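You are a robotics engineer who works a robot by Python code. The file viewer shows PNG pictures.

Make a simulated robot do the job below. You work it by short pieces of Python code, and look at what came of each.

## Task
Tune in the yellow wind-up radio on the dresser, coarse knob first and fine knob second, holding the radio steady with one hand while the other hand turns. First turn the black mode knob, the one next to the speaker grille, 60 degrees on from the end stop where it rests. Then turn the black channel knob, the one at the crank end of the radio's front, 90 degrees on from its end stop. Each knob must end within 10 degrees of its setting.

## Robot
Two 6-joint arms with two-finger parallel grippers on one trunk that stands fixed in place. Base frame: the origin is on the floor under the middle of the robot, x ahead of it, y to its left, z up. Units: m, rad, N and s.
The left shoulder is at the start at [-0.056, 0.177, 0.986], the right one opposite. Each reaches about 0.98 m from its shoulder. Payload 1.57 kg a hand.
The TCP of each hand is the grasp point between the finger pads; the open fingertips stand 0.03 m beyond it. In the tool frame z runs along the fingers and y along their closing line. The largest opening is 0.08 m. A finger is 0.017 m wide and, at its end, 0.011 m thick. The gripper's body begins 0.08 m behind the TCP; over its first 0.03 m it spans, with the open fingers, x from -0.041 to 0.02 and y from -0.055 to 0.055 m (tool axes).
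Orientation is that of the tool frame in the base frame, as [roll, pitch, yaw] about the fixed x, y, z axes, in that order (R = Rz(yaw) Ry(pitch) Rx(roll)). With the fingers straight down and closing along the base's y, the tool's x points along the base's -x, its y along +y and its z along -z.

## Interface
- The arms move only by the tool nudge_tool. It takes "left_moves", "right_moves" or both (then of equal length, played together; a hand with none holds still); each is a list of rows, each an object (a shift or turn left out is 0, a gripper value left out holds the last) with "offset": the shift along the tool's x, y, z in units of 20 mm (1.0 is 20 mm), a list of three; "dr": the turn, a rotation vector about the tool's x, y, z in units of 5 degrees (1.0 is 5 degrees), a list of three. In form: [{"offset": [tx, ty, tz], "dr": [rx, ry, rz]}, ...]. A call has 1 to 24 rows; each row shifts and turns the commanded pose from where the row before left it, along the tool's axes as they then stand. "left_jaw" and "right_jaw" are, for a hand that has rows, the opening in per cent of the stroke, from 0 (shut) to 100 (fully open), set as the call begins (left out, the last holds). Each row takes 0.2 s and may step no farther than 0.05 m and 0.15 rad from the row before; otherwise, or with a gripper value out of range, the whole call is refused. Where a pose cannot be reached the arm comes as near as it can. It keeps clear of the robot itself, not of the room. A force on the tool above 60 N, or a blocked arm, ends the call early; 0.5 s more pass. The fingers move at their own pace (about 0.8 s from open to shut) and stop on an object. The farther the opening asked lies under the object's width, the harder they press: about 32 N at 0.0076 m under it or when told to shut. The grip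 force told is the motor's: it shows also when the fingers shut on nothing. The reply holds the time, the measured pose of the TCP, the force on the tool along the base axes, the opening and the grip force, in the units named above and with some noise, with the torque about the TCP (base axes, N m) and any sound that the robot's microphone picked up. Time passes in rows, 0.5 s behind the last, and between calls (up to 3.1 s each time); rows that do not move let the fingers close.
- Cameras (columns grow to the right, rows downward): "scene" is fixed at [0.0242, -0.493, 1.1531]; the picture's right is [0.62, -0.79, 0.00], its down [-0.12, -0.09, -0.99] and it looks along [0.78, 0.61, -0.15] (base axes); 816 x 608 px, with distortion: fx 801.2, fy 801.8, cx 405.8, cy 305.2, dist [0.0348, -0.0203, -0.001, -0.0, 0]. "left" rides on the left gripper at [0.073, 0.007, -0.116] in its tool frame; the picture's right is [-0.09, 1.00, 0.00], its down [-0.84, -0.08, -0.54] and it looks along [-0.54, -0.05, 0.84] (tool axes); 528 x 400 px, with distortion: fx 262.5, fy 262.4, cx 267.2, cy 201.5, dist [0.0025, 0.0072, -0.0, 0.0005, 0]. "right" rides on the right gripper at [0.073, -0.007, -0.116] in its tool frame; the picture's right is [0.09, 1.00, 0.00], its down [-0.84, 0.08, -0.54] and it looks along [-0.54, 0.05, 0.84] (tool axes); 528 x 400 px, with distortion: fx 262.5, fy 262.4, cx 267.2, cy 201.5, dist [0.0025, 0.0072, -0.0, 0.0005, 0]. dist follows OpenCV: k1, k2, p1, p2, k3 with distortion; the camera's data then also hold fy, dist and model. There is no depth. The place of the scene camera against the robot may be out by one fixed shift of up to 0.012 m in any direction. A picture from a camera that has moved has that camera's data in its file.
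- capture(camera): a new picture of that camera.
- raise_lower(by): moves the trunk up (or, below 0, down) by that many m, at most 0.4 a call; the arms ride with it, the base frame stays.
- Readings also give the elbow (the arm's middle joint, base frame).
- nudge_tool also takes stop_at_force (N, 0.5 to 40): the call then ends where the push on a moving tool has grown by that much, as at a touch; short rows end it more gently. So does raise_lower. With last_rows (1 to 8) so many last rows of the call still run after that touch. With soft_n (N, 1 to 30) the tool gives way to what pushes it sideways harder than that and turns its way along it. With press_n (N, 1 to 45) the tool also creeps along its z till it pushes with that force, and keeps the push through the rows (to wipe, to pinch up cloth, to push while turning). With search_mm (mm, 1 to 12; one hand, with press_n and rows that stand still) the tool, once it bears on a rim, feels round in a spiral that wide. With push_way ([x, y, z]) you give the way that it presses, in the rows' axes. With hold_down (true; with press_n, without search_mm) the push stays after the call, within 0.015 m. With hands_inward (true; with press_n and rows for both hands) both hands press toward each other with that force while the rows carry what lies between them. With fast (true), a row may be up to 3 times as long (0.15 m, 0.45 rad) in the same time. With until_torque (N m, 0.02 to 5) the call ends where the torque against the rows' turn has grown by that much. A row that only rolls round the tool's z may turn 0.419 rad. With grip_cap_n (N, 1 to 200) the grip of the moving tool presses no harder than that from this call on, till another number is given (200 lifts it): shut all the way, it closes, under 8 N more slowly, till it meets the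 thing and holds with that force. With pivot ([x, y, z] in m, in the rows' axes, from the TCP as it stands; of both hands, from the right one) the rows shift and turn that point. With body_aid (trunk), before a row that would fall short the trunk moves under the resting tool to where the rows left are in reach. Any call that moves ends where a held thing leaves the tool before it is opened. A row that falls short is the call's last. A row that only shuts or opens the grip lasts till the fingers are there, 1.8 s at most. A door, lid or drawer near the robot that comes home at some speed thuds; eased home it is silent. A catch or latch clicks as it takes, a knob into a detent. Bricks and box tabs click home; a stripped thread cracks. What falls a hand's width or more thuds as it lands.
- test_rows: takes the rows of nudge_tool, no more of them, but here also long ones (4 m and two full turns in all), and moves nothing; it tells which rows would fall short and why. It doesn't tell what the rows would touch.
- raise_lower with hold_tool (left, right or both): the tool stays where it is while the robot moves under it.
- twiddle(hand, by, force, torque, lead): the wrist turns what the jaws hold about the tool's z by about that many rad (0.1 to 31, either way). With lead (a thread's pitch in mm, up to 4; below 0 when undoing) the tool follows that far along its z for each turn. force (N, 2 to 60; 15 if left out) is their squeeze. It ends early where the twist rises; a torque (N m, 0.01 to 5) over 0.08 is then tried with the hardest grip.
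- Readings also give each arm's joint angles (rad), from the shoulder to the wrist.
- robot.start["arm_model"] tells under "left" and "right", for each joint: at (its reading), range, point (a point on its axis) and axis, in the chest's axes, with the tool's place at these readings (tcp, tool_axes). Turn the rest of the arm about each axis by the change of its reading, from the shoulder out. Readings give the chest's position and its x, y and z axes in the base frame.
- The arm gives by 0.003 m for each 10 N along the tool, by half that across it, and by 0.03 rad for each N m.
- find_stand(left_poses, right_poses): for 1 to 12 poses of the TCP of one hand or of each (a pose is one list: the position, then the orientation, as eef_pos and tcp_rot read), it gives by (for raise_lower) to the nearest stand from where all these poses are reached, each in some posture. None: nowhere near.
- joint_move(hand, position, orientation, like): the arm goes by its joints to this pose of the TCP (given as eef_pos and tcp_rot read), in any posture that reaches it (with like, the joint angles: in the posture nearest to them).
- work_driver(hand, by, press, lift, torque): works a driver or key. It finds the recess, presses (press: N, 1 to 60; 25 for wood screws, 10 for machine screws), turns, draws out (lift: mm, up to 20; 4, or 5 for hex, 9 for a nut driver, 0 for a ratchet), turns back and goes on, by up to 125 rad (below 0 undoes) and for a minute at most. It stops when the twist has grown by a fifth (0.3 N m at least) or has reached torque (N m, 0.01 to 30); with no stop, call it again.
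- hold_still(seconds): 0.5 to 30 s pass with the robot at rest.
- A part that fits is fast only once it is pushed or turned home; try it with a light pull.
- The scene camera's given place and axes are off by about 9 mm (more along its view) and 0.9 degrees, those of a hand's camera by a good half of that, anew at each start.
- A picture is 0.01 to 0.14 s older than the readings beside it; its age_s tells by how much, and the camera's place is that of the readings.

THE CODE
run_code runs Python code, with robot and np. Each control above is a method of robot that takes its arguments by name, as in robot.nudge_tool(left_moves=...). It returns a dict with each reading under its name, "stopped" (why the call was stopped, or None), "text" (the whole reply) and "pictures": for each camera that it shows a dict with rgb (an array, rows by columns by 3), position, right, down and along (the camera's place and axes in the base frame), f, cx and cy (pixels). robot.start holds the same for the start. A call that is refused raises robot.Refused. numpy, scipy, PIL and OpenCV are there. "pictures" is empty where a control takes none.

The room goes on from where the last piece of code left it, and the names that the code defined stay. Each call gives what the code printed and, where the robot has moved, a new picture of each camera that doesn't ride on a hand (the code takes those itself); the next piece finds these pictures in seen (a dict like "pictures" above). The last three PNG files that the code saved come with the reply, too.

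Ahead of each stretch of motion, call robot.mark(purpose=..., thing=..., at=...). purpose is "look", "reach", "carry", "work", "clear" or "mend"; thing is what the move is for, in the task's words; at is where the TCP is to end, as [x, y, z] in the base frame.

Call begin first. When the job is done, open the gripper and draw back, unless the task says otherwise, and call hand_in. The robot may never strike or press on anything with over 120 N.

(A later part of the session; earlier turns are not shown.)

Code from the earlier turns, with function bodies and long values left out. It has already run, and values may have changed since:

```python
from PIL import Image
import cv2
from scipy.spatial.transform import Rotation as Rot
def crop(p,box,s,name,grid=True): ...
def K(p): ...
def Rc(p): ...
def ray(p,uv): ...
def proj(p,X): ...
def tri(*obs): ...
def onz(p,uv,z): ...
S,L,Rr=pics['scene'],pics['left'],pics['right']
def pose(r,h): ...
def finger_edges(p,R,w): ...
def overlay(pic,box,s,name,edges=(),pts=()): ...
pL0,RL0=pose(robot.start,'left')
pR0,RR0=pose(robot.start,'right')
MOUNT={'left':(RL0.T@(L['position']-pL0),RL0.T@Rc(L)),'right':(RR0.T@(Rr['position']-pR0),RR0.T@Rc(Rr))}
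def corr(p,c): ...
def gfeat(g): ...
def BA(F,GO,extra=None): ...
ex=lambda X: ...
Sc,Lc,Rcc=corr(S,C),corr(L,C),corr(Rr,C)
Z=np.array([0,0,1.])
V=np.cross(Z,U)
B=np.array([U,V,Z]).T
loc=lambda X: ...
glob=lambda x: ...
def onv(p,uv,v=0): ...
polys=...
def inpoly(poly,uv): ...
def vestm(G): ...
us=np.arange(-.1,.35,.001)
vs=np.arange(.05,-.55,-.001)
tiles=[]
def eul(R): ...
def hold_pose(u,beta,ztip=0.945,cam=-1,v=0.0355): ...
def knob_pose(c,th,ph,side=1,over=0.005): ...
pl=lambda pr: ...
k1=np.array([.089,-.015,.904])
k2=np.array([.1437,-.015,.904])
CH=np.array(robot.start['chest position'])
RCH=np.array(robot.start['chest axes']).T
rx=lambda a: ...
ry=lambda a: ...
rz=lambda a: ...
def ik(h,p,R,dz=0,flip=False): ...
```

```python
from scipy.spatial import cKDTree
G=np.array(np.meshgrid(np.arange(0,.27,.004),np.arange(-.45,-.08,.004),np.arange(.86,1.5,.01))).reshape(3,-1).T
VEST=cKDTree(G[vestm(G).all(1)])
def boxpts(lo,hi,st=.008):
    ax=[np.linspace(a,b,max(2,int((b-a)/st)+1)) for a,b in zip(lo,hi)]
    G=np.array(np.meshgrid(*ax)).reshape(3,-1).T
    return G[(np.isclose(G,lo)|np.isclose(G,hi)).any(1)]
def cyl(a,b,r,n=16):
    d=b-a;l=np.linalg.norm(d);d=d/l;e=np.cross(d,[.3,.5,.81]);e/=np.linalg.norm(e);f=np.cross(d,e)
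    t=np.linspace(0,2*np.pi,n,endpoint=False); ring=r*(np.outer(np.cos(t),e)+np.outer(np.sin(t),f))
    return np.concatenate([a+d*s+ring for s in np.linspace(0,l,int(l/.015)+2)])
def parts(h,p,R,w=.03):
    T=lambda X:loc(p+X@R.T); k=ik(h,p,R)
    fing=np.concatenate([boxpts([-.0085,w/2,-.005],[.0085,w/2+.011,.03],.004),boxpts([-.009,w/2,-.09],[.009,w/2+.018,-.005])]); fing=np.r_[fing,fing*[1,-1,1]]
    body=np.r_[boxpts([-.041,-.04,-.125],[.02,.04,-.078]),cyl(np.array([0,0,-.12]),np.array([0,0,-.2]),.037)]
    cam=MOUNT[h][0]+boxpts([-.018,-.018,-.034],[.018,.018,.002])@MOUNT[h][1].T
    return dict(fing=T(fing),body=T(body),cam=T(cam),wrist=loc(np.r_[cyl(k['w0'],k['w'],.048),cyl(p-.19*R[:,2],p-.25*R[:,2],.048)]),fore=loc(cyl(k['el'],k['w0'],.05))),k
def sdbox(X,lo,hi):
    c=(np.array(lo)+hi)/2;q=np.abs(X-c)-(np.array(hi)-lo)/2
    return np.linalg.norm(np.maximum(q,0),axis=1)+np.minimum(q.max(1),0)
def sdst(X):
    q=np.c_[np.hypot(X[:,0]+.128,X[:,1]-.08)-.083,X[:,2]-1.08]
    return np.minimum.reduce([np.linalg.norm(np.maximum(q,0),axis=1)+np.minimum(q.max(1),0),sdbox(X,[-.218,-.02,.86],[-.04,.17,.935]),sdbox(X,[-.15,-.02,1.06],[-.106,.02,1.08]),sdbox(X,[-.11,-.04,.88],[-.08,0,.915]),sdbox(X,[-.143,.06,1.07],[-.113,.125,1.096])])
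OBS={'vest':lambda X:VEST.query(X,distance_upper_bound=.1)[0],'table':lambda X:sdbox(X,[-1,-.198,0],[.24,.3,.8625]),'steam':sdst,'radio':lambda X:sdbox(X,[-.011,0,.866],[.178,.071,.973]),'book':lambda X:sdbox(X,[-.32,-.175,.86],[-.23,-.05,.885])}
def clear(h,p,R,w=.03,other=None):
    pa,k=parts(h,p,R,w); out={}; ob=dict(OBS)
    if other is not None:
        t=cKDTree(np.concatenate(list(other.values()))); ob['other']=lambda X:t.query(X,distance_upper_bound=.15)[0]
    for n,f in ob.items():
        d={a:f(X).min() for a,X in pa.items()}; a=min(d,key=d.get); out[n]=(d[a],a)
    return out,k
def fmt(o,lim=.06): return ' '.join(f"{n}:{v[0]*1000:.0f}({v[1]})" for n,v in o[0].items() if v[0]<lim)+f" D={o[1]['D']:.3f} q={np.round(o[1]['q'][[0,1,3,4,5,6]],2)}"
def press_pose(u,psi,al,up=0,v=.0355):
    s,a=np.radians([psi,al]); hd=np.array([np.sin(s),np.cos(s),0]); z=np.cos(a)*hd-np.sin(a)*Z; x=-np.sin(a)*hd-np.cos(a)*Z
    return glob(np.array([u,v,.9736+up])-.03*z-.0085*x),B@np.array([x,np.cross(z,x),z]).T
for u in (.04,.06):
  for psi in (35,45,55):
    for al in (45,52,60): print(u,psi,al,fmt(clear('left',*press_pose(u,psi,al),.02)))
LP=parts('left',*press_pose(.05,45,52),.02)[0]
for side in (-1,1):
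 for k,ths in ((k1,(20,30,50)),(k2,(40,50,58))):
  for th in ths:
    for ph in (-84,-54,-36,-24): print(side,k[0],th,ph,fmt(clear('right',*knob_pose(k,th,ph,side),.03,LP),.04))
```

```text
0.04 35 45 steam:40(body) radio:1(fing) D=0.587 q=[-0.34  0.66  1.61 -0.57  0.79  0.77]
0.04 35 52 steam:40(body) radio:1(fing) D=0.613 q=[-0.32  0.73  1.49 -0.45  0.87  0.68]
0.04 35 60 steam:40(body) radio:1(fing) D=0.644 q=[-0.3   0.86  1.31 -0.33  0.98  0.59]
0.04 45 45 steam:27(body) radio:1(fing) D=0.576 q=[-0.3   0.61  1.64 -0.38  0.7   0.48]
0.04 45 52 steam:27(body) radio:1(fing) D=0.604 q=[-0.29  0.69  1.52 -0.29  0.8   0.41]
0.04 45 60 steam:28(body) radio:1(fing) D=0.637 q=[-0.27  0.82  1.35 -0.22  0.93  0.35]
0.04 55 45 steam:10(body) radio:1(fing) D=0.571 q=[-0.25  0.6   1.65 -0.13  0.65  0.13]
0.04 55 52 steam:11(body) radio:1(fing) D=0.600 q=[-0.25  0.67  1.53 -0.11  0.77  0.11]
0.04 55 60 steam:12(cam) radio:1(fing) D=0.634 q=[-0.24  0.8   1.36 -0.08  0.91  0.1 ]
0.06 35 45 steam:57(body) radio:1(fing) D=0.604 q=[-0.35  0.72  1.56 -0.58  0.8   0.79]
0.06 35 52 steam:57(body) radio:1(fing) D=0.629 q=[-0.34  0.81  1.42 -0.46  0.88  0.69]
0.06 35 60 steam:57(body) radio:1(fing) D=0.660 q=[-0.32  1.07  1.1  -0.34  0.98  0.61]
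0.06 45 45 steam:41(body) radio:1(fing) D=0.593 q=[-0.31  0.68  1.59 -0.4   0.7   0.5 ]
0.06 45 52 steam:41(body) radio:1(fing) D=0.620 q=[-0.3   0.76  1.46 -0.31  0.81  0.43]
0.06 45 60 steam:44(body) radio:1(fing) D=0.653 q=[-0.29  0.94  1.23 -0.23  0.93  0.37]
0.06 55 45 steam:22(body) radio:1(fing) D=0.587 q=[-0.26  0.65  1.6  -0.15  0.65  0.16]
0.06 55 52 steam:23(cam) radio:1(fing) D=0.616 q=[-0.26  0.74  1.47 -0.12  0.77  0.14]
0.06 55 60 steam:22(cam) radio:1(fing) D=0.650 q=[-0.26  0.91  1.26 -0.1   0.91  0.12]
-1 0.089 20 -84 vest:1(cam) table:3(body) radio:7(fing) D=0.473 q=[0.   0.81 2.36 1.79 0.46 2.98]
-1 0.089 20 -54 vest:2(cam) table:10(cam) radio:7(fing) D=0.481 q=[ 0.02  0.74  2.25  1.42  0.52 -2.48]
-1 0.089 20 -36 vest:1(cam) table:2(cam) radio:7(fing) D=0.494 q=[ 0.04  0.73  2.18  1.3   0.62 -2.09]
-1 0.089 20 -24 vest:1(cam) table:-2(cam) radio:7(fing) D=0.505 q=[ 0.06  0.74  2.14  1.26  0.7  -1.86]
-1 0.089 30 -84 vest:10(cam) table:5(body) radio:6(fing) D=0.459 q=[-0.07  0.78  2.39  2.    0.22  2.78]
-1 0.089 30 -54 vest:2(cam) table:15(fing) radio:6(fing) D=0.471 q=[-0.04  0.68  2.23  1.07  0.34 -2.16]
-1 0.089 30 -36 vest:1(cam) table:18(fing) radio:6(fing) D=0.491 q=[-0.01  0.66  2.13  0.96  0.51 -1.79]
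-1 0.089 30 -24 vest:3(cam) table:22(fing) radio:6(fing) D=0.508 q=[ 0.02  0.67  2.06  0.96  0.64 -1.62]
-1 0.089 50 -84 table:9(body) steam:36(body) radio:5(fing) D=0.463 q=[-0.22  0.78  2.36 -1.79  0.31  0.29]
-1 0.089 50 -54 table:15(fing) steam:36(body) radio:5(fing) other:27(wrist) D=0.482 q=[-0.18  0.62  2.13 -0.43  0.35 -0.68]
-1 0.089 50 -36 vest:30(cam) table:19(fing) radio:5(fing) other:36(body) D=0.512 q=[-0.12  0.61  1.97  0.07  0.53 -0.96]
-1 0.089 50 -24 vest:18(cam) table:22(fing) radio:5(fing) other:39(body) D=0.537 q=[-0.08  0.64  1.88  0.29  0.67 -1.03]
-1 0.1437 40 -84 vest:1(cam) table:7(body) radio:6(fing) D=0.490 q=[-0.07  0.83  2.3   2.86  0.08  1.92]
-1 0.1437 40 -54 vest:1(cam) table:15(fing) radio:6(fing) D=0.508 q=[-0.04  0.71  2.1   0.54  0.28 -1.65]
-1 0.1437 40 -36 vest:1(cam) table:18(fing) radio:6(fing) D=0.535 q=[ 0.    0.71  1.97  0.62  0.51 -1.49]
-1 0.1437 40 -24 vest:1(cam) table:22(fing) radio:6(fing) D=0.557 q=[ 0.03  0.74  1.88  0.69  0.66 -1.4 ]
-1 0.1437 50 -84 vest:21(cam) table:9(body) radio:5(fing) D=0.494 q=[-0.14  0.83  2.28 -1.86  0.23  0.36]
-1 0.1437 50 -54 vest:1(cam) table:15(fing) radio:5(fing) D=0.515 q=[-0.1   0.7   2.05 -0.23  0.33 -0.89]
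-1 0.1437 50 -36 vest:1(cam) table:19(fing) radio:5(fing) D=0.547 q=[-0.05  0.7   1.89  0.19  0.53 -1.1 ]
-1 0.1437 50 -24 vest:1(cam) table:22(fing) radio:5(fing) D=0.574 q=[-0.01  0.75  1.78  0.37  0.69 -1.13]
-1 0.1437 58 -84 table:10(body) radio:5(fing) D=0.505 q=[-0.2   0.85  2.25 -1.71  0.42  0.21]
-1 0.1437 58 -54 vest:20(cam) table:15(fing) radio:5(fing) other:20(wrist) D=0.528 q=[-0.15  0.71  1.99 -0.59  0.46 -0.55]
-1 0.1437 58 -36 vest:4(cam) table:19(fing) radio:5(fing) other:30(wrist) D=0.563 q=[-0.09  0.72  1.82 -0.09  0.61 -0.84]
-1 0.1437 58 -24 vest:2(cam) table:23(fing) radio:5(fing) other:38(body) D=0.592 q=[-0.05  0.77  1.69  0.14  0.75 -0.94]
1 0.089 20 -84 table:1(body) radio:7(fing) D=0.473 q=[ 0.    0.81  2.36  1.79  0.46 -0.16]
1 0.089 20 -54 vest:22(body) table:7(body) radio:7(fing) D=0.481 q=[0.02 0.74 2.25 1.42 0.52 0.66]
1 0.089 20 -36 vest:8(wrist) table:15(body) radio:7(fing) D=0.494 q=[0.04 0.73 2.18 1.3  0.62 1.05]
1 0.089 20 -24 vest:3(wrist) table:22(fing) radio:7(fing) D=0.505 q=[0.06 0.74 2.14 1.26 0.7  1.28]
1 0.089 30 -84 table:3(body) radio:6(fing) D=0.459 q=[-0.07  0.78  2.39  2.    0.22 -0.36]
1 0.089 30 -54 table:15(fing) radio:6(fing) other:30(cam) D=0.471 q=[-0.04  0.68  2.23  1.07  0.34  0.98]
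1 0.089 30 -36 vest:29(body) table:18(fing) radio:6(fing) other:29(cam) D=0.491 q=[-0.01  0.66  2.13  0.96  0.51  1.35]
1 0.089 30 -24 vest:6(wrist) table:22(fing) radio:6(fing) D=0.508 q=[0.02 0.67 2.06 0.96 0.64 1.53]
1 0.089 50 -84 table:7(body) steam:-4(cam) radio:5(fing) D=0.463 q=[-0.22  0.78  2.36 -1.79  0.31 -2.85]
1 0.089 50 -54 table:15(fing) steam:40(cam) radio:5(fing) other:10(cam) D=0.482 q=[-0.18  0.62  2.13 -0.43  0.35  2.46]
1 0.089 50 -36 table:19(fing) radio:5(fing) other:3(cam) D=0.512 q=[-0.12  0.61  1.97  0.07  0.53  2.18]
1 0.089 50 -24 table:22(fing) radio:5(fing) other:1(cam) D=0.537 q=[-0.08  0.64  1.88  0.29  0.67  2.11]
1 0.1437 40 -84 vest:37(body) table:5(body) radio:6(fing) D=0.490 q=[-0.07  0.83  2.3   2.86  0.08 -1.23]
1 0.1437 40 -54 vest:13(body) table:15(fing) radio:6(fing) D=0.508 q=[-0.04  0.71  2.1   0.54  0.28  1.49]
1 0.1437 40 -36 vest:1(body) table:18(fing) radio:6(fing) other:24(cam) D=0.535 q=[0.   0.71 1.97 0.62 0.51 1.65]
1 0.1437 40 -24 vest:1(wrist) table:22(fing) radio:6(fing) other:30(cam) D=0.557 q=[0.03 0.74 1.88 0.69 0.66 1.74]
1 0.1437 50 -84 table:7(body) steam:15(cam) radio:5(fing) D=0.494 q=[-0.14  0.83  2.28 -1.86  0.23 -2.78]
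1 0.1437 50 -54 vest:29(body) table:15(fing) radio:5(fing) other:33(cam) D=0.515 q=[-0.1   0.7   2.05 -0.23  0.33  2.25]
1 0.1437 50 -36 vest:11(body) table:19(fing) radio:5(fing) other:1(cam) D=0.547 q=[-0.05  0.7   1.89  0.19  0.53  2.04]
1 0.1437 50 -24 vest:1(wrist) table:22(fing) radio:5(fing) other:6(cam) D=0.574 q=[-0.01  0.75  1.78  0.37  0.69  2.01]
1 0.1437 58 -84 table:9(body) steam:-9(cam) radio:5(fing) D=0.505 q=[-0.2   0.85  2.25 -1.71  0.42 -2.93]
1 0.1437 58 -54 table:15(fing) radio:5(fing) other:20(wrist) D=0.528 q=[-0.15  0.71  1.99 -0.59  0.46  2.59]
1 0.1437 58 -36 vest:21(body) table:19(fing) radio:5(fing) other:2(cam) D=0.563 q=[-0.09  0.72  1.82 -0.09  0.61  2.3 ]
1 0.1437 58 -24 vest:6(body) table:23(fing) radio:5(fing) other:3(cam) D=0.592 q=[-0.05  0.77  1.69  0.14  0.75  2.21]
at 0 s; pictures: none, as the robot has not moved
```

```python
RP=[]
for k,th,phs in ((k1,52,(-82,-67,-52,-37,-22)),(k2,64,(-83,-70,-57,-44,-30))):
    for ph in phs:
        pr=knob_pose(k,th,ph,-1); print(k[0],th,ph,fmt(clear('right',*pr)))
        RP+=list(parts('right',*pr)[0].values())
RPd={'a':np.concatenate(RP)}
for th in (62,66,70):
    for ph in (-36,-30,-23): print(th,ph,fmt(clear('right',*knob_pose(k2,th,ph,-1))))
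res=[]
for u in (.02,.04,.06,.08):
  for psi in (40,48,56,64):
    for al in (46,50,54,58,62):
      for roll in (0,-25,25):
        p,R=press_pose(u,psi,al); R=R@rz(np.radians(roll))
        if not .605<ik('left',p,R)['D']<.627: continue
        o=clear('left',p,R,.0,RPd); res.append((min(o[0]['steam'][0],o[0]['other'][0]),u,psi,al,roll,fmt(o)))
for r in sorted(res,reverse=True)[:14]: print(r[1:])
```

```text
0.089 52 -82 table:11(fing) steam:32(body) radio:5(fing) D=0.466 q=[-0.24  0.77  2.34 -1.68  0.35  0.2 ]
0.089 52 -67 table:14(fing) steam:30(body) radio:5(fing) D=0.471 q=[-0.22  0.67  2.23 -1.04  0.33 -0.24]
0.089 52 -52 vest:51(cam) table:15(fing) steam:33(body) radio:5(fing) D=0.488 q=[-0.18  0.62  2.1  -0.45  0.4  -0.64]
0.089 52 -37 vest:35(cam) table:19(fing) steam:52(body) radio:5(fing) D=0.514 q=[-0.14  0.61  1.96 -0.02  0.53 -0.88]
0.089 52 -22 vest:19(cam) table:23(fing) radio:5(fing) D=0.546 q=[-0.08  0.65  1.84  0.27  0.71 -0.99]
0.1437 64 -83 table:12(fing) steam:30(wrist) radio:5(fing) D=0.517 q=[-0.24  0.87  2.21 -1.63  0.56  0.15]
0.1437 64 -70 vest:53(cam) table:14(fing) steam:36(body) radio:5(fing) D=0.521 q=[-0.22  0.78  2.1  -1.23  0.54 -0.09]
0.1437 64 -57 vest:40(cam) table:15(fing) steam:45(body) radio:5(fing) D=0.536 q=[-0.19  0.73  1.98 -0.82  0.56 -0.35]
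0.1437 64 -44 vest:23(cam) table:18(fing) radio:5(fing) D=0.560 q=[-0.15  0.73  1.85 -0.45  0.63 -0.58]
0.1437 64 -30 vest:4(cam) table:21(fing) radio:5(fing) D=0.592 q=[-0.1   0.77  1.69 -0.12  0.75 -0.76]
62 -36 vest:8(cam) table:19(fing) radio:5(fing) D=0.572 q=[-0.12  0.74  1.78 -0.2   0.66 -0.74]
62 -30 vest:2(cam) table:21(fing) radio:5(fing) D=0.587 q=[-0.09  0.76  1.71 -0.07  0.73 -0.8 ]
62 -23 vest:1(cam) table:24(fing) radio:5(fing) D=0.604 q=[-0.07  0.81  1.64  0.06  0.81 -0.86]
66 -36 vest:16(cam) table:20(fing) radio:5(fing) D=0.583 q=[-0.14  0.76  1.74 -0.29  0.72 -0.65]
66 -30 vest:7(cam) table:22(fing) radio:5(fing) D=0.597 q=[-0.11  0.79  1.67 -0.16  0.78 -0.72]
66 -23 vest:2(cam) table:24(fing) radio:5(fing) D=0.615 q=[-0.08  0.84  1.58 -0.02  0.85 -0.79]
70 -36 vest:25(cam) table:20(fing) radio:5(fing) D=0.594 q=[-0.16  0.79  1.69 -0.37  0.79 -0.58]
70 -30 vest:14(cam) table:22(fing) radio:5(fing) D=0.609 q=[-0.13  0.82  1.62 -0.24  0.84 -0.65]
70 -23 vest:3(cam) table:24(fing) radio:5(fing) D=0.627 q=[-0.1   0.88  1.52 -0.1   0.9  -0.72]
(0.06, 56, 54, 0, 'steam:20(cam) radio:1(fing) other:21(cam) D=0.624 q=[-0.26  0.77  1.43 -0.1   0.8   0.1 ]')
(0.08, 64, 50, 0, 'steam:19(cam) radio:1(fing) other:27(body) D=0.624 q=[-0.24  0.78  1.45  0.04  0.73 -0.12]')
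(0.08, 64, 46, 0, 'steam:18(cam) radio:1(fing) other:20(body) D=0.608 q=[-0.24  0.73  1.53  0.06  0.66 -0.14]')
(0.06, 56, 50, 0, 'steam:21(cam) radio:1(fing) other:17(body) D=0.607 q=[-0.26  0.71  1.51 -0.11  0.73  0.11]')
(0.04, 56, 54, 0, 'steam:10(cam) radio:1(fing) other:24(body) D=0.608 q=[-0.24  0.69  1.49 -0.08  0.8   0.08]')
(0.08, 56, 50, 0, 'steam:34(cam) radio:1(fing) other:10(cam) D=0.624 q=[-0.27  0.78  1.45 -0.13  0.73  0.13]')
(0.04, 56, 58, 0, 'steam:10(cam) radio:1(fing) other:29(body) D=0.625 q=[-0.24  0.76  1.41 -0.08  0.87  0.07]')
(0.04, 40, 54, 25, 'steam:13(cam) radio:-2(fing) other:9(body) D=0.616 q=[-0.3   0.73  1.47 -0.35  0.86  0.09]')
(0.02, 48, 58, 0, 'steam:9(body) radio:1(fing) other:20(cam) D=0.611 q=[-0.25  0.69  1.47 -0.18  0.88  0.27]')
(0.04, 64, 58, -25, 'steam:9(body) radio:-1(fing) other:16(cam) D=0.626 q=[-0.21  0.76  1.41  0.04  0.87  0.29]')
(0.08, 56, 46, 0, 'steam:34(cam) radio:1(fing) other:8(cam) D=0.607 q=[-0.27  0.73  1.53 -0.14  0.67  0.15]')
(0.04, 56, 58, -25, 'steam:19(body) radio:-1(fing) other:7(cam) D=0.625 q=[-0.24  0.76  1.41 -0.08  0.87  0.51]')
(0.06, 64, 50, -25, 'steam:15(body) radio:-2(fing) other:6(cam) D=0.608 q=[-0.22  0.71  1.51  0.06  0.73  0.29]')
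(0.08, 48, 50, 25, 'steam:21(cam) radio:-2(fing) other:6(body) D=0.627 q=[-0.31  0.8   1.44 -0.29  0.76 -0.06]')
at 0 s; pictures: none, as the robot has not moved
```

```python
def rows_from(start,poses):
    p,R=start; rows=[]
    for q,Q in poses:
        rows.append({'offset':[float(x) for x in R.T@(q-p)/.02],'dr':[float(x) for x in np.degrees(Rot.from_matrix(R.T@Q).as_rotvec())/5]}); p,R=q,Q
    return rows
def ease(n,a=.25):
    t=(np.arange(n)+.5)/n; v=np.minimum(1,np.minimum(t,1-t)/a+.08); return np.cumsum(v)/v.sum()
def bez(cp,t):
    cp=[np.array(c,float) for c in cp]
    while len(cp)>1: cp=[a*(1-t)+b*t for a,b in zip(cp,cp[1:])]
    return cp[0]
def slerp(R0,R1,t): return R0@Rot.from_rotvec(t*Rot.from_matrix(R0.T@R1).as_rotvec()).as_matrix()
def path(a,b,n,via=(),ea=.25): return [(bez([a[0],*via,b[0]],t),slerp(a[1],b[1],t)) for t in ease(n,ea)]
def rowmax(rows): return max(np.linalg.norm(r['offset'])*.02 for r in rows),max(np.radians(np.linalg.norm(r['dr'])*5) for r in rows)
CMD={'left':(pL0,RL0),'right':(pR0,RR0)}
HP=(.075,59,50)
Lh=press_pose(*HP,up=.03)
p,R=knob_pose(k1,52,-81,-1); Rpre=(p-.05*R[:,2]+.025*Z-.015*V,R)
n=20
PL=path(CMD['left'],Lh,n,[glob([-.08,-.05,1.15]),glob([.04,0,1.1])])
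PR=path(CMD['right'],Rpre,n,[glob([.0,-.28,1.05]),glob([-.01,-.14,.97])])
for a,b in zip(PL,PR):
    print('L',fmt(clear('left',*a,.05)));print('     R',fmt(clear('right',*b,.04,parts('left',*a)[0])))
rl,rr_=rows_from(CMD['left'],PL),rows_from(CMD['right'],PR); print(rowmax(rl),rowmax(rr_))
print(robot.test_rows(left_moves=rl,right_moves=rr_)['text'])
Lp=press_pose(*HP)
seqR=[PR[9],Rpre]+[knob_pose(k1,52,ph,-1) for ph in (-81,-60,-40,-21)]+[knob_pose(k2,65,ph,-1) for ph in (-60,-83,-70,-57,-44,-33)]
print(robot.test_rows(left_moves=rows_from(CMD['left'],[PL[9],Lh]+[Lp]*10),right_moves=rows_from(CMD['right'],seqR))['text'])
LP=parts('left',*Lp,.016)[0]; print(fmt(clear('left',*Lp,.016)))
for s in seqR: print(fmt(clear('right',*s,.03,LP)))
```

```text
L steam:45(fing) D=0.624 q=[-0.11  0.42  1.08 -0.02  1.42  0.11]
     R vest:1(body) D=0.574 q=[ 0.18  0.28  1.31  0.02  1.41 -0.19]
L steam:43(fing) D=0.626 q=[-0.13  0.43  1.08 -0.02  1.4   0.12]
     R vest:1(body) D=0.565 q=[ 0.16  0.25  1.34 -0.01  1.38 -0.2 ]
L steam:40(fing) D=0.628 q=[-0.14  0.45  1.07 -0.02  1.37  0.13]
     R vest:0(body) D=0.552 q=[ 0.13  0.21  1.38 -0.05  1.33 -0.2 ]
L steam:37(fing) D=0.631 q=[-0.16  0.47  1.06 -0.03  1.34  0.14]
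     R vest:1(body) D=0.534 q=[ 0.09  0.17  1.42 -0.1   1.27 -0.2 ]
L steam:32(fing) D=0.635 q=[-0.19  0.5   1.05 -0.04  1.3   0.15]
     R vest:4(body) D=0.513 q=[ 0.03  0.12  1.49 -0.18  1.2  -0.19]
L steam:28(fing) D=0.639 q=[-0.21  0.54  1.04 -0.04  1.25  0.16]
     R vest:18(fing) D=0.492 q=[-0.03  0.09  1.55 -0.27  1.13 -0.17]
L steam:24(fing) D=0.642 q=[-0.23  0.57  1.04 -0.05  1.21  0.16]
     R vest:24(fing) D=0.473 q=[-0.09  0.08  1.62 -0.36  1.07 -0.15]
L steam:19(fing) D=0.645 q=[-0.24  0.61  1.04 -0.06  1.17  0.16]
     R vest:31(fing) D=0.454 q=[-0.14  0.07  1.7  -0.45  1.02 -0.13]
L steam:16(fing) D=0.648 q=[-0.25  0.65  1.04 -0.07  1.12  0.16]
     R vest:40(fing) D=0.438 q=[-0.18  0.09  1.78 -0.55  0.96 -0.11]
L steam:21(fing) D=0.649 q=[-0.26  0.68  1.04 -0.07  1.08  0.16]
     R vest:48(fing) D=0.424 q=[-0.22  0.11  1.86 -0.66  0.91 -0.09]
L steam:30(fing) D=0.650 q=[-0.27  0.72  1.06 -0.08  1.04  0.15]
     R vest:56(fing) D=0.412 q=[-0.26  0.15  1.94 -0.76  0.86 -0.08]
L steam:35(fing) D=0.651 q=[-0.27  0.74  1.08 -0.08  0.99  0.14]
     R  D=0.403 q=[-0.28  0.19  2.02 -0.86  0.8  -0.07]
L steam:41(fing) D=0.650 q=[-0.27  0.76  1.11 -0.08  0.95  0.13]
     R  D=0.396 q=[-0.3   0.25  2.1  -0.96  0.74 -0.06]
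L steam:47(fing) D=0.648 q=[-0.27  0.77  1.15 -0.08  0.9   0.12]
     R  D=0.393 q=[-0.3   0.31  2.18 -1.07  0.67 -0.04]
L steam:43(cam) D=0.645 q=[-0.27  0.78  1.2  -0.08  0.86  0.1 ]
     R table:57(fing) D=0.392 q=[-0.3   0.38  2.25 -1.18  0.6  -0.02]
L steam:33(cam) radio:53(fing) D=0.641 q=[-0.27  0.77  1.25 -0.08  0.82  0.08]
     R table:50(fing) D=0.394 q=[-0.29  0.45  2.31 -1.3   0.52  0.01]
L steam:25(cam) radio:44(fing) D=0.637 q=[-0.27  0.77  1.3  -0.07  0.78  0.06]
     R table:46(fing) D=0.397 q=[-0.28  0.5   2.36 -1.42  0.46  0.05]
L steam:20(cam) radio:37(fing) D=0.634 q=[-0.26  0.77  1.34 -0.07  0.76  0.05]
     R table:42(fing) steam:57(body) radio:59(fing) D=0.401 q=[-0.27  0.54  2.38 -1.52  0.41  0.1 ]
L steam:19(cam) radio:33(fing) D=0.631 q=[-0.26  0.76  1.36 -0.06  0.74  0.04]
     R table:39(fing) steam:56(body) radio:53(fing) D=0.403 q=[-0.26  0.57  2.4  -1.59  0.38  0.15]
L steam:18(cam) radio:31(fing) D=0.630 q=[-0.26  0.76  1.37 -0.06  0.73  0.03]
     R table:38(fing) steam:55(body) radio:51(fing) D=0.405 q=[-0.25  0.58  2.41 -1.63  0.37  0.17]
(np.float64(0.021770691079696244), np.float64(0.0465508144937313)) (np.float64(0.02180488921169476), np.float64(0.1200980296467501))
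every row is in reach
every row is in reach
steam:22(cam) radio:1(fing) D=0.619 q=[-0.26  0.76  1.47 -0.06  0.73  0.03]
vest:52(fing) other:38(wrist) D=0.424 q=[-0.22  0.11  1.86 -0.66  0.91 -0.09]
table:43(fing) steam:55(body) radio:51(fing) other:54(body) D=0.405 q=[-0.25  0.58  2.41 -1.63  0.37  0.17]
table:12(fing) steam:32(body) radio:5(fing) other:51(fing) D=0.466 q=[-0.24  0.76  2.34 -1.64  0.35  0.18]
vest:59(cam) table:14(fing) steam:31(body) radio:5(fing) other:43(body) D=0.478 q=[-0.2   0.64  2.17 -0.75  0.36 -0.44]
vest:38(cam) table:18(fing) steam:47(body) radio:5(fing) other:33(body) D=0.508 q=[-0.15  0.61  1.99 -0.09  0.5  -0.85]
vest:18(cam) table:24(fing) radio:5(fing) other:37(body) D=0.549 q=[-0.08  0.65  1.83  0.28  0.72 -0.99]
vest:46(cam) table:15(fing) steam:39(body) radio:5(fing) other:18(wrist) D=0.534 q=[-0.21  0.75  2.   -0.93  0.57 -0.28]
table:12(fing) steam:26(wrist) radio:5(fing) other:57(body) D=0.519 q=[-0.24  0.87  2.2  -1.62  0.58  0.14]
vest:56(cam) table:14(fing) steam:34(body) radio:5(fing) other:32(wrist) D=0.524 q=[-0.23  0.79  2.1  -1.24  0.56 -0.09]
vest:43(cam) table:15(fing) steam:44(body) radio:5(fing) other:16(wrist) D=0.539 q=[-0.2   0.74  1.97 -0.84  0.58 -0.33]
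vest:25(cam) table:18(fing) radio:5(fing) other:18(wrist) D=0.562 q=[-0.16  0.73  1.84 -0.47  0.65 -0.56]
vest:10(cam) table:21(fing) radio:5(fing) other:16(wrist) D=0.587 q=[-0.12  0.77  1.72 -0.2   0.74 -0.71]
at 0 s; pictures: scene
```

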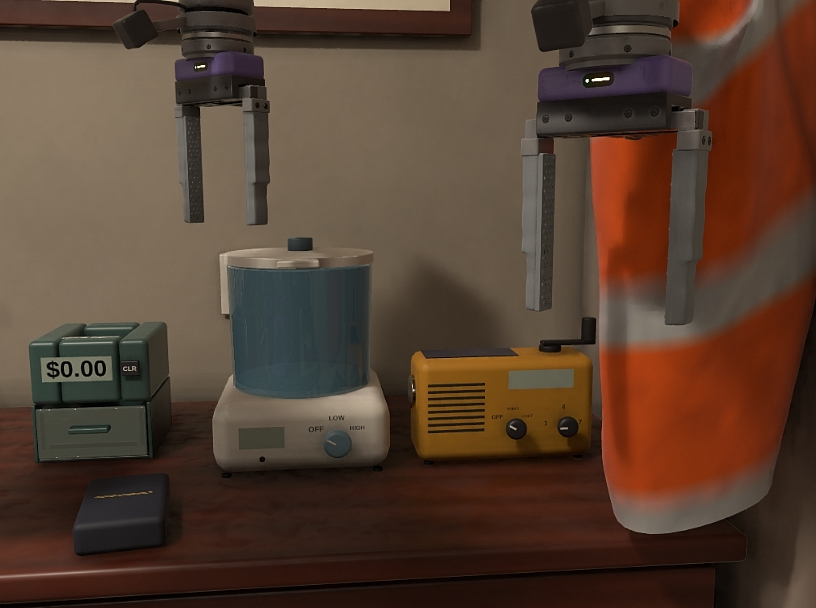

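```python
Lh=press_pose(*HP,up=.02)
ts=ease(n)
PL=[(bez([pL0,glob([-.09,-.06,1.155]),glob([.04,-.005,1.11]),Lh[0]],t),slerp(RL0,Lh[1],1-(1-t)**1.7)) for t in ts]
PR=path(CMD['right'],Rpre,n,[glob([-.005,-.305,1.05]),glob([-.01,-.14,.97])])
print([ (round(clear('left',*a,.05)[0]['steam'][0]*1000),round(ik('left',*a)['D'],3)) for a in PL])
print([round(min(1,clear('right',*a,.05)[0]['vest'][0])*1000) for a in PR])
def show(r):
    print('stopped:',r['stopped']); print(r['text'])
def go(left=None,right=None,**kw):
    if left is not None: kw['left_moves']=rows_from(CMD['left'],left)
    if right is not None: kw['right_moves']=rows_from(CMD['right'],right)
    r=robot.nudge_tool(**kw)
    global last; last=r
    if left is not None: CMD['left']=left[-1]
    if right is not None: CMD['right']=right[-1]
    show(r)
    for h in CMD:
        p,R=pose(r,h); print(h,'err mm',(p-CMD[h][0])@B*1000,'deg',np.degrees(Rot.from_matrix(R@CMD[h][1].T).as_rotvec())@B,'F',np.array(r[h+'_ft_force'])@B,'T',np.array(r[h+'_wrist_torque'])@B)
    return r
def cap(c):
    p=robot.capture(camera=c)['pictures'][c]; p['cam']=c; return p
t=robot.test_rows(left_moves=rows_from(CMD['left'],PL),right_moves=rows_from(CMD['right'],PR))['text']; print(t)
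if t.startswith('every row') and min(clear('left',*a,.05)[0]['steam'][0] for a in PL)>.015:
    robot.mark(purpose='reach',thing='top of the yellow radio (left hand) and its black mode knob (right hand)',at=[float(x) for x in Lh[0]])
    r=go(PL,PR,left_jaw=20,right_jaw=44)
    L1,R1,S1=cap('left'),cap('right'),cap('scene'); st1=r
    crop(L1,(0,0,528,400),2,'a.png');crop(R1,(0,0,528,400),2,'b.png')
```

```text
code14:4: RuntimeWarning: invalid value encountered in scalar power
  PL=[(bez([pL0,glob([-.09,-.06,1.155]),glob([.04,-.005,1.11]),Lh[0]],t),slerp(RL0,Lh[1],1-(1-t)**1.7)) for t in ts]
numpy/linalg/_linalg.py:2431: RuntimeWarning: invalid value encountered in det
  r = _umath_linalg.det(a, signature=signature)
Traceback (most recent call last):
  File "code14", line 6, in <module>
    print([ (round(clear('left',*a,.05)[0]['steam'][0]*1000),round(ik('left',*a)['D'],3)) for a in PL])
                   ~~~~~^^^^^^^^^^^^^^^
  File "code11", line 27, in clear
    pa,k=parts(h,p,R,w); out={}; ob=dict(OBS)
         ~~~~~^^^^^^^^^
  File "code11", line 14, in parts
    T=lambda X:loc(p+X@R.T); k=ik(h,p,R)
                               ~~^^^^^^^
  File "code10", line 11, in ik
    A,Bq,Cq=Rot.from_matrix(M).as_euler('XYX')
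            ~~~~~~~~~~~~~~~^^^
numpy.linalg.LinAlgError: SVD did not converge
at 0 s; pictures: none, as the robot has not moved
```

```python
ts=np.clip(ease(n),0,1)
PL=[(bez([pL0,glob([-.09,-.06,1.155]),glob([.04,-.005,1.11]),Lh[0]],t),slerp(RL0,Lh[1],1-(1-t)**1.7)) for t in ts]
print([ (round(clear('left',*a,.05)[0]['steam'][0]*1000),float(round(ik('left',*a)['D'],3))) for a in PL])
print([round(min(1,clear('right',*a,.05)[0]['vest'][0])*1000) for a in PR])
def show(r):
    print('stopped:',r['stopped']); print(r['text'])
def go(left=None,right=None,**kw):
    if left is not None: kw['left_moves']=rows_from(CMD['left'],left)
    if right is not None: kw['right_moves']=rows_from(CMD['right'],right)
    r=robot.nudge_tool(**kw)
    global last; last=r
    if left is not None: CMD['left']=left[-1]
    if right is not None: CMD['right']=right[-1]
    show(r)
    for h in CMD:
        p,R=pose(r,h); print(h,'err mm',(p-CMD[h][0])@B*1000,'deg',np.degrees(Rot.from_matrix(R@CMD[h][1].T).as_rotvec())@B,'F',np.array(r[h+'_ft_force'])@B,'T',np.array(r[h+'_wrist_torque'])@B)
    return r
def cap(c):
    p=robot.capture(camera=c)['pictures'][c]; p['cam']=c; return p
t=robot.test_rows(left_moves=rows_from(CMD['left'],PL),right_moves=rows_from(CMD['right'],PR))['text']; print(t)
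if t.startswith('every row') and min(clear('left',*a,.05)[0]['steam'][0] for a in PL)>.015:
    robot.mark(purpose='reach',thing='top of the yellow radio (left hand) and its black mode knob (right hand)',at=[float(x) for x in Lh[0]])
    r=go(PL,PR,left_jaw=20,right_jaw=44)
    L1,R1,S1=cap('left'),cap('right'),cap('scene'); st1=r
    crop(L1,(0,0,528,400),2,'a.png');crop(R1,(0,0,528,400),2,'b.png')
```

```text
[(46, 0.623), (44, 0.622), (42, 0.621), (39, 0.619), (35, 0.618), (31, 0.617), (27, 0.617), (23, 0.617), (21, 0.617), (24, 0.618), (33, 0.619), (37, 0.62), (42, 0.621), (43, 0.622), (33, 0.624), (25, 0.625), (22, 0.625), (19, 0.626), (19, 0.626), (18, 0.626)]
[1, 1, 0, 1, 2, 19, 23, 27, 35, 42, 51, 61, 71, 80, 88, 95, 99, 1000, 98, 97]
every row is in reach
stopped: None
time: 4.5
left_eef_pos: [0.7447, -0.0236, 1.0219]
left_tcp_rot: [3.138, 0.695, 2.901]
left_ft_force: [-0.2, 0.4, 0.1]
left_wrist_torque: [0.0, -0.03, 0.04]
left_grip_width: 0.0161
left_gripper_force: 0.1
left_joint angles: [-0.258, 0.761, 0.0, 1.408, -0.061, 0.733, 0.033]
left_elbow: [0.2052, 0.118, 1.1959]
right_eef_pos: [0.6486, -0.0742, 0.9378]
right_tcp_rot: [-1.697, 0.097, -1.692]
right_ft_force: [0.2, 0.0, 0.3]
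right_wrist_torque: [0.01, 0.03, -0.01]
right_grip_width: 0.0355
right_gripper_force: 0.1
right_joint angles: [-0.257, 0.586, 0.0, 2.409, -1.628, 0.365, 0.169]
right_elbow: [0.1668, -0.1302, 1.2419]
left joints allow a turn about the tool's z of: [2.967, -2.967]
right joints allow a turn about the tool's z of: [2.793, -3.142]
trunk travel left (down, up): [-0.269, 0.058]
chest position: [-0.0861, 0.0006, 0.9899]
chest axes: [[0.9892, 0.0, -0.1466], [0.0, 1.0, -0.0001], [0.1466, 0.0001, 0.9892]]
left err mm [-0.0066 -1.6516 -0.145 ] deg [0.0432 0.2351 0.0176] F [-0.4234  0.1439  0.1   ] T [ 0.0211 -0.0213  0.04  ]
right err mm [ 0.6492 -0.101  -0.4454] deg [-0.0466  0.1108  0.0811] F [0.1422 0.1406 0.3   ] T [-0.014   0.0284 -0.01  ]
at 4 s; pictures: scene, a.png, b.png
```

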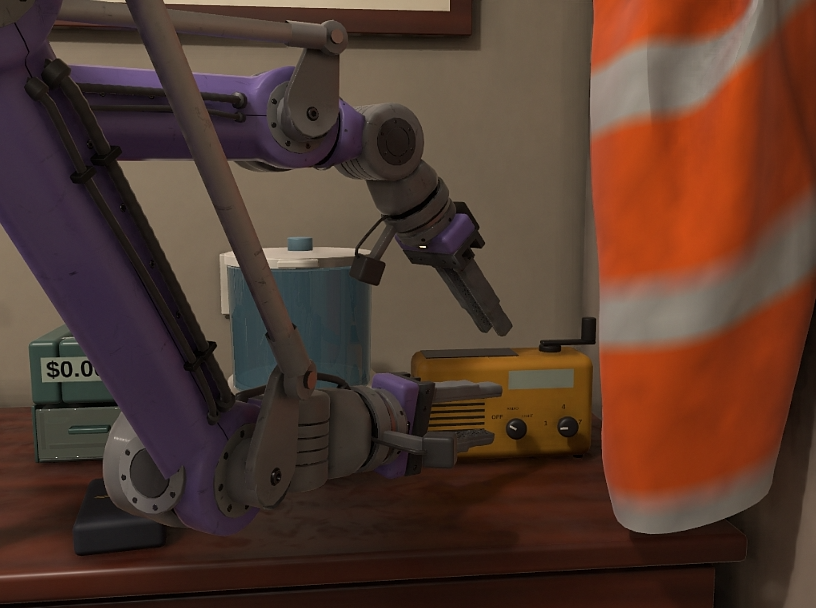

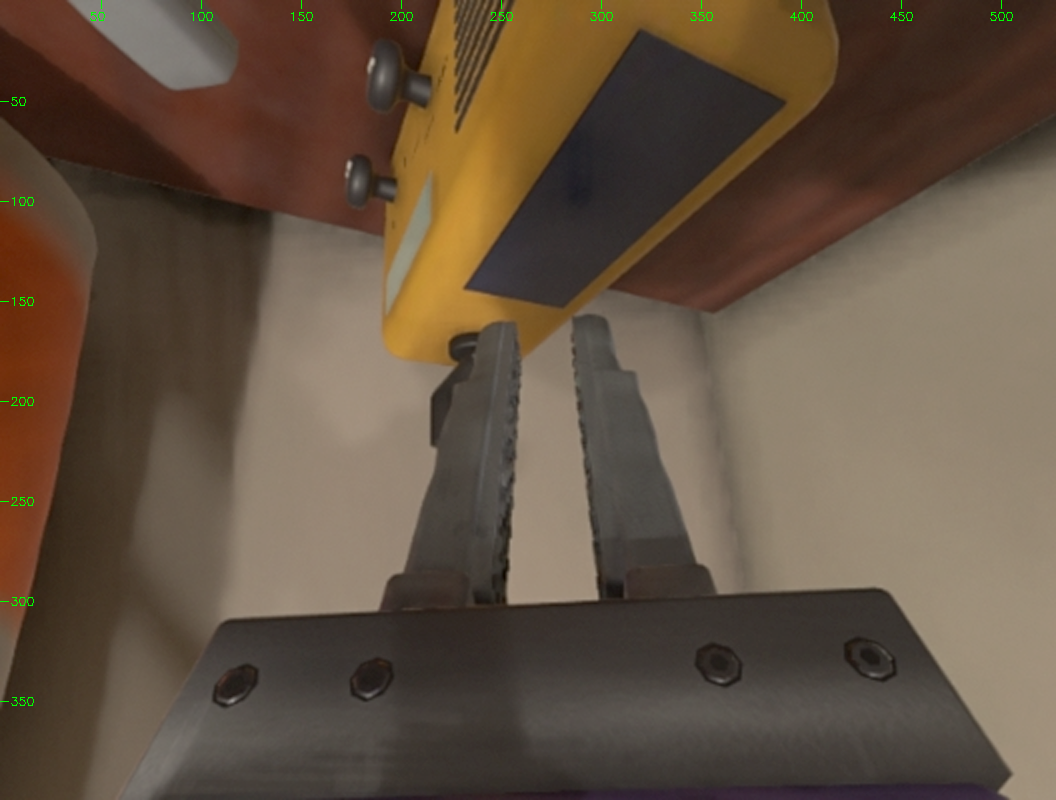

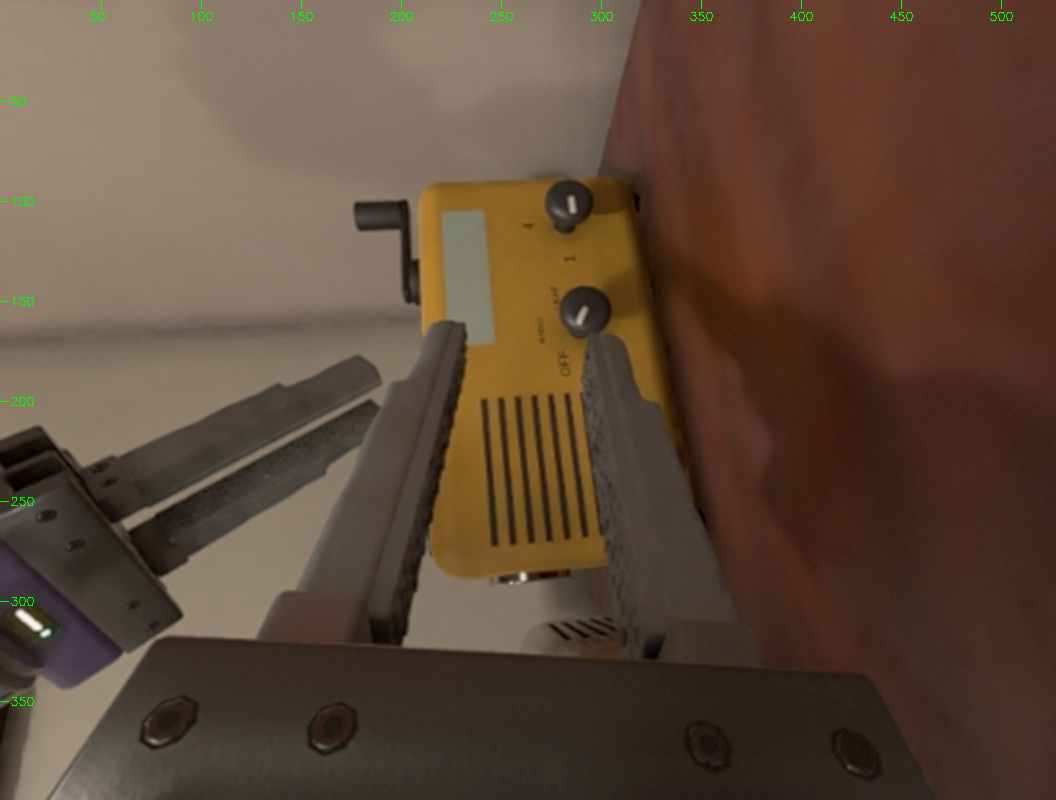

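```python
crop(L1,(160,5,400,165),6,'a.png');crop(R1,(205,80,325,290),6,'b.png')
pts=[]
for h in ('left','right'):
    pa,k=parts(h,*pose(st1,h),st1[h+'_grip_width']); print(h,loc(k['w']),loc(k['w0']),loc(k['el']))
    for nme in ('cam','wrist','body'): pts+=list(glob(pa[nme][::2]))
im=cv2.resize(S1['rgb'],None,fx=2,fy=2); im=np.clip(255*(im/255.)**0.7,0,255).astype(np.uint8)
for u in proj(Sc,np.array(pts)): cv2.circle(im,(int(u[0]*2+1),int(u[1]*2+1)),1,(0,255,255),-1)
Image.fromarray(im).save('c.png')
```

```text
left [-0.0565 -0.0457  1.1909] [-0.1426 -0.0945  1.205 ] [-0.4172 -0.2523  1.1982]
right [-0.1397 -0.2119  0.9654] [-0.1902 -0.2971  0.9796] [-0.2731 -0.4539  1.242 ]
at 4 s; pictures: a.png, b.png, c.png
```

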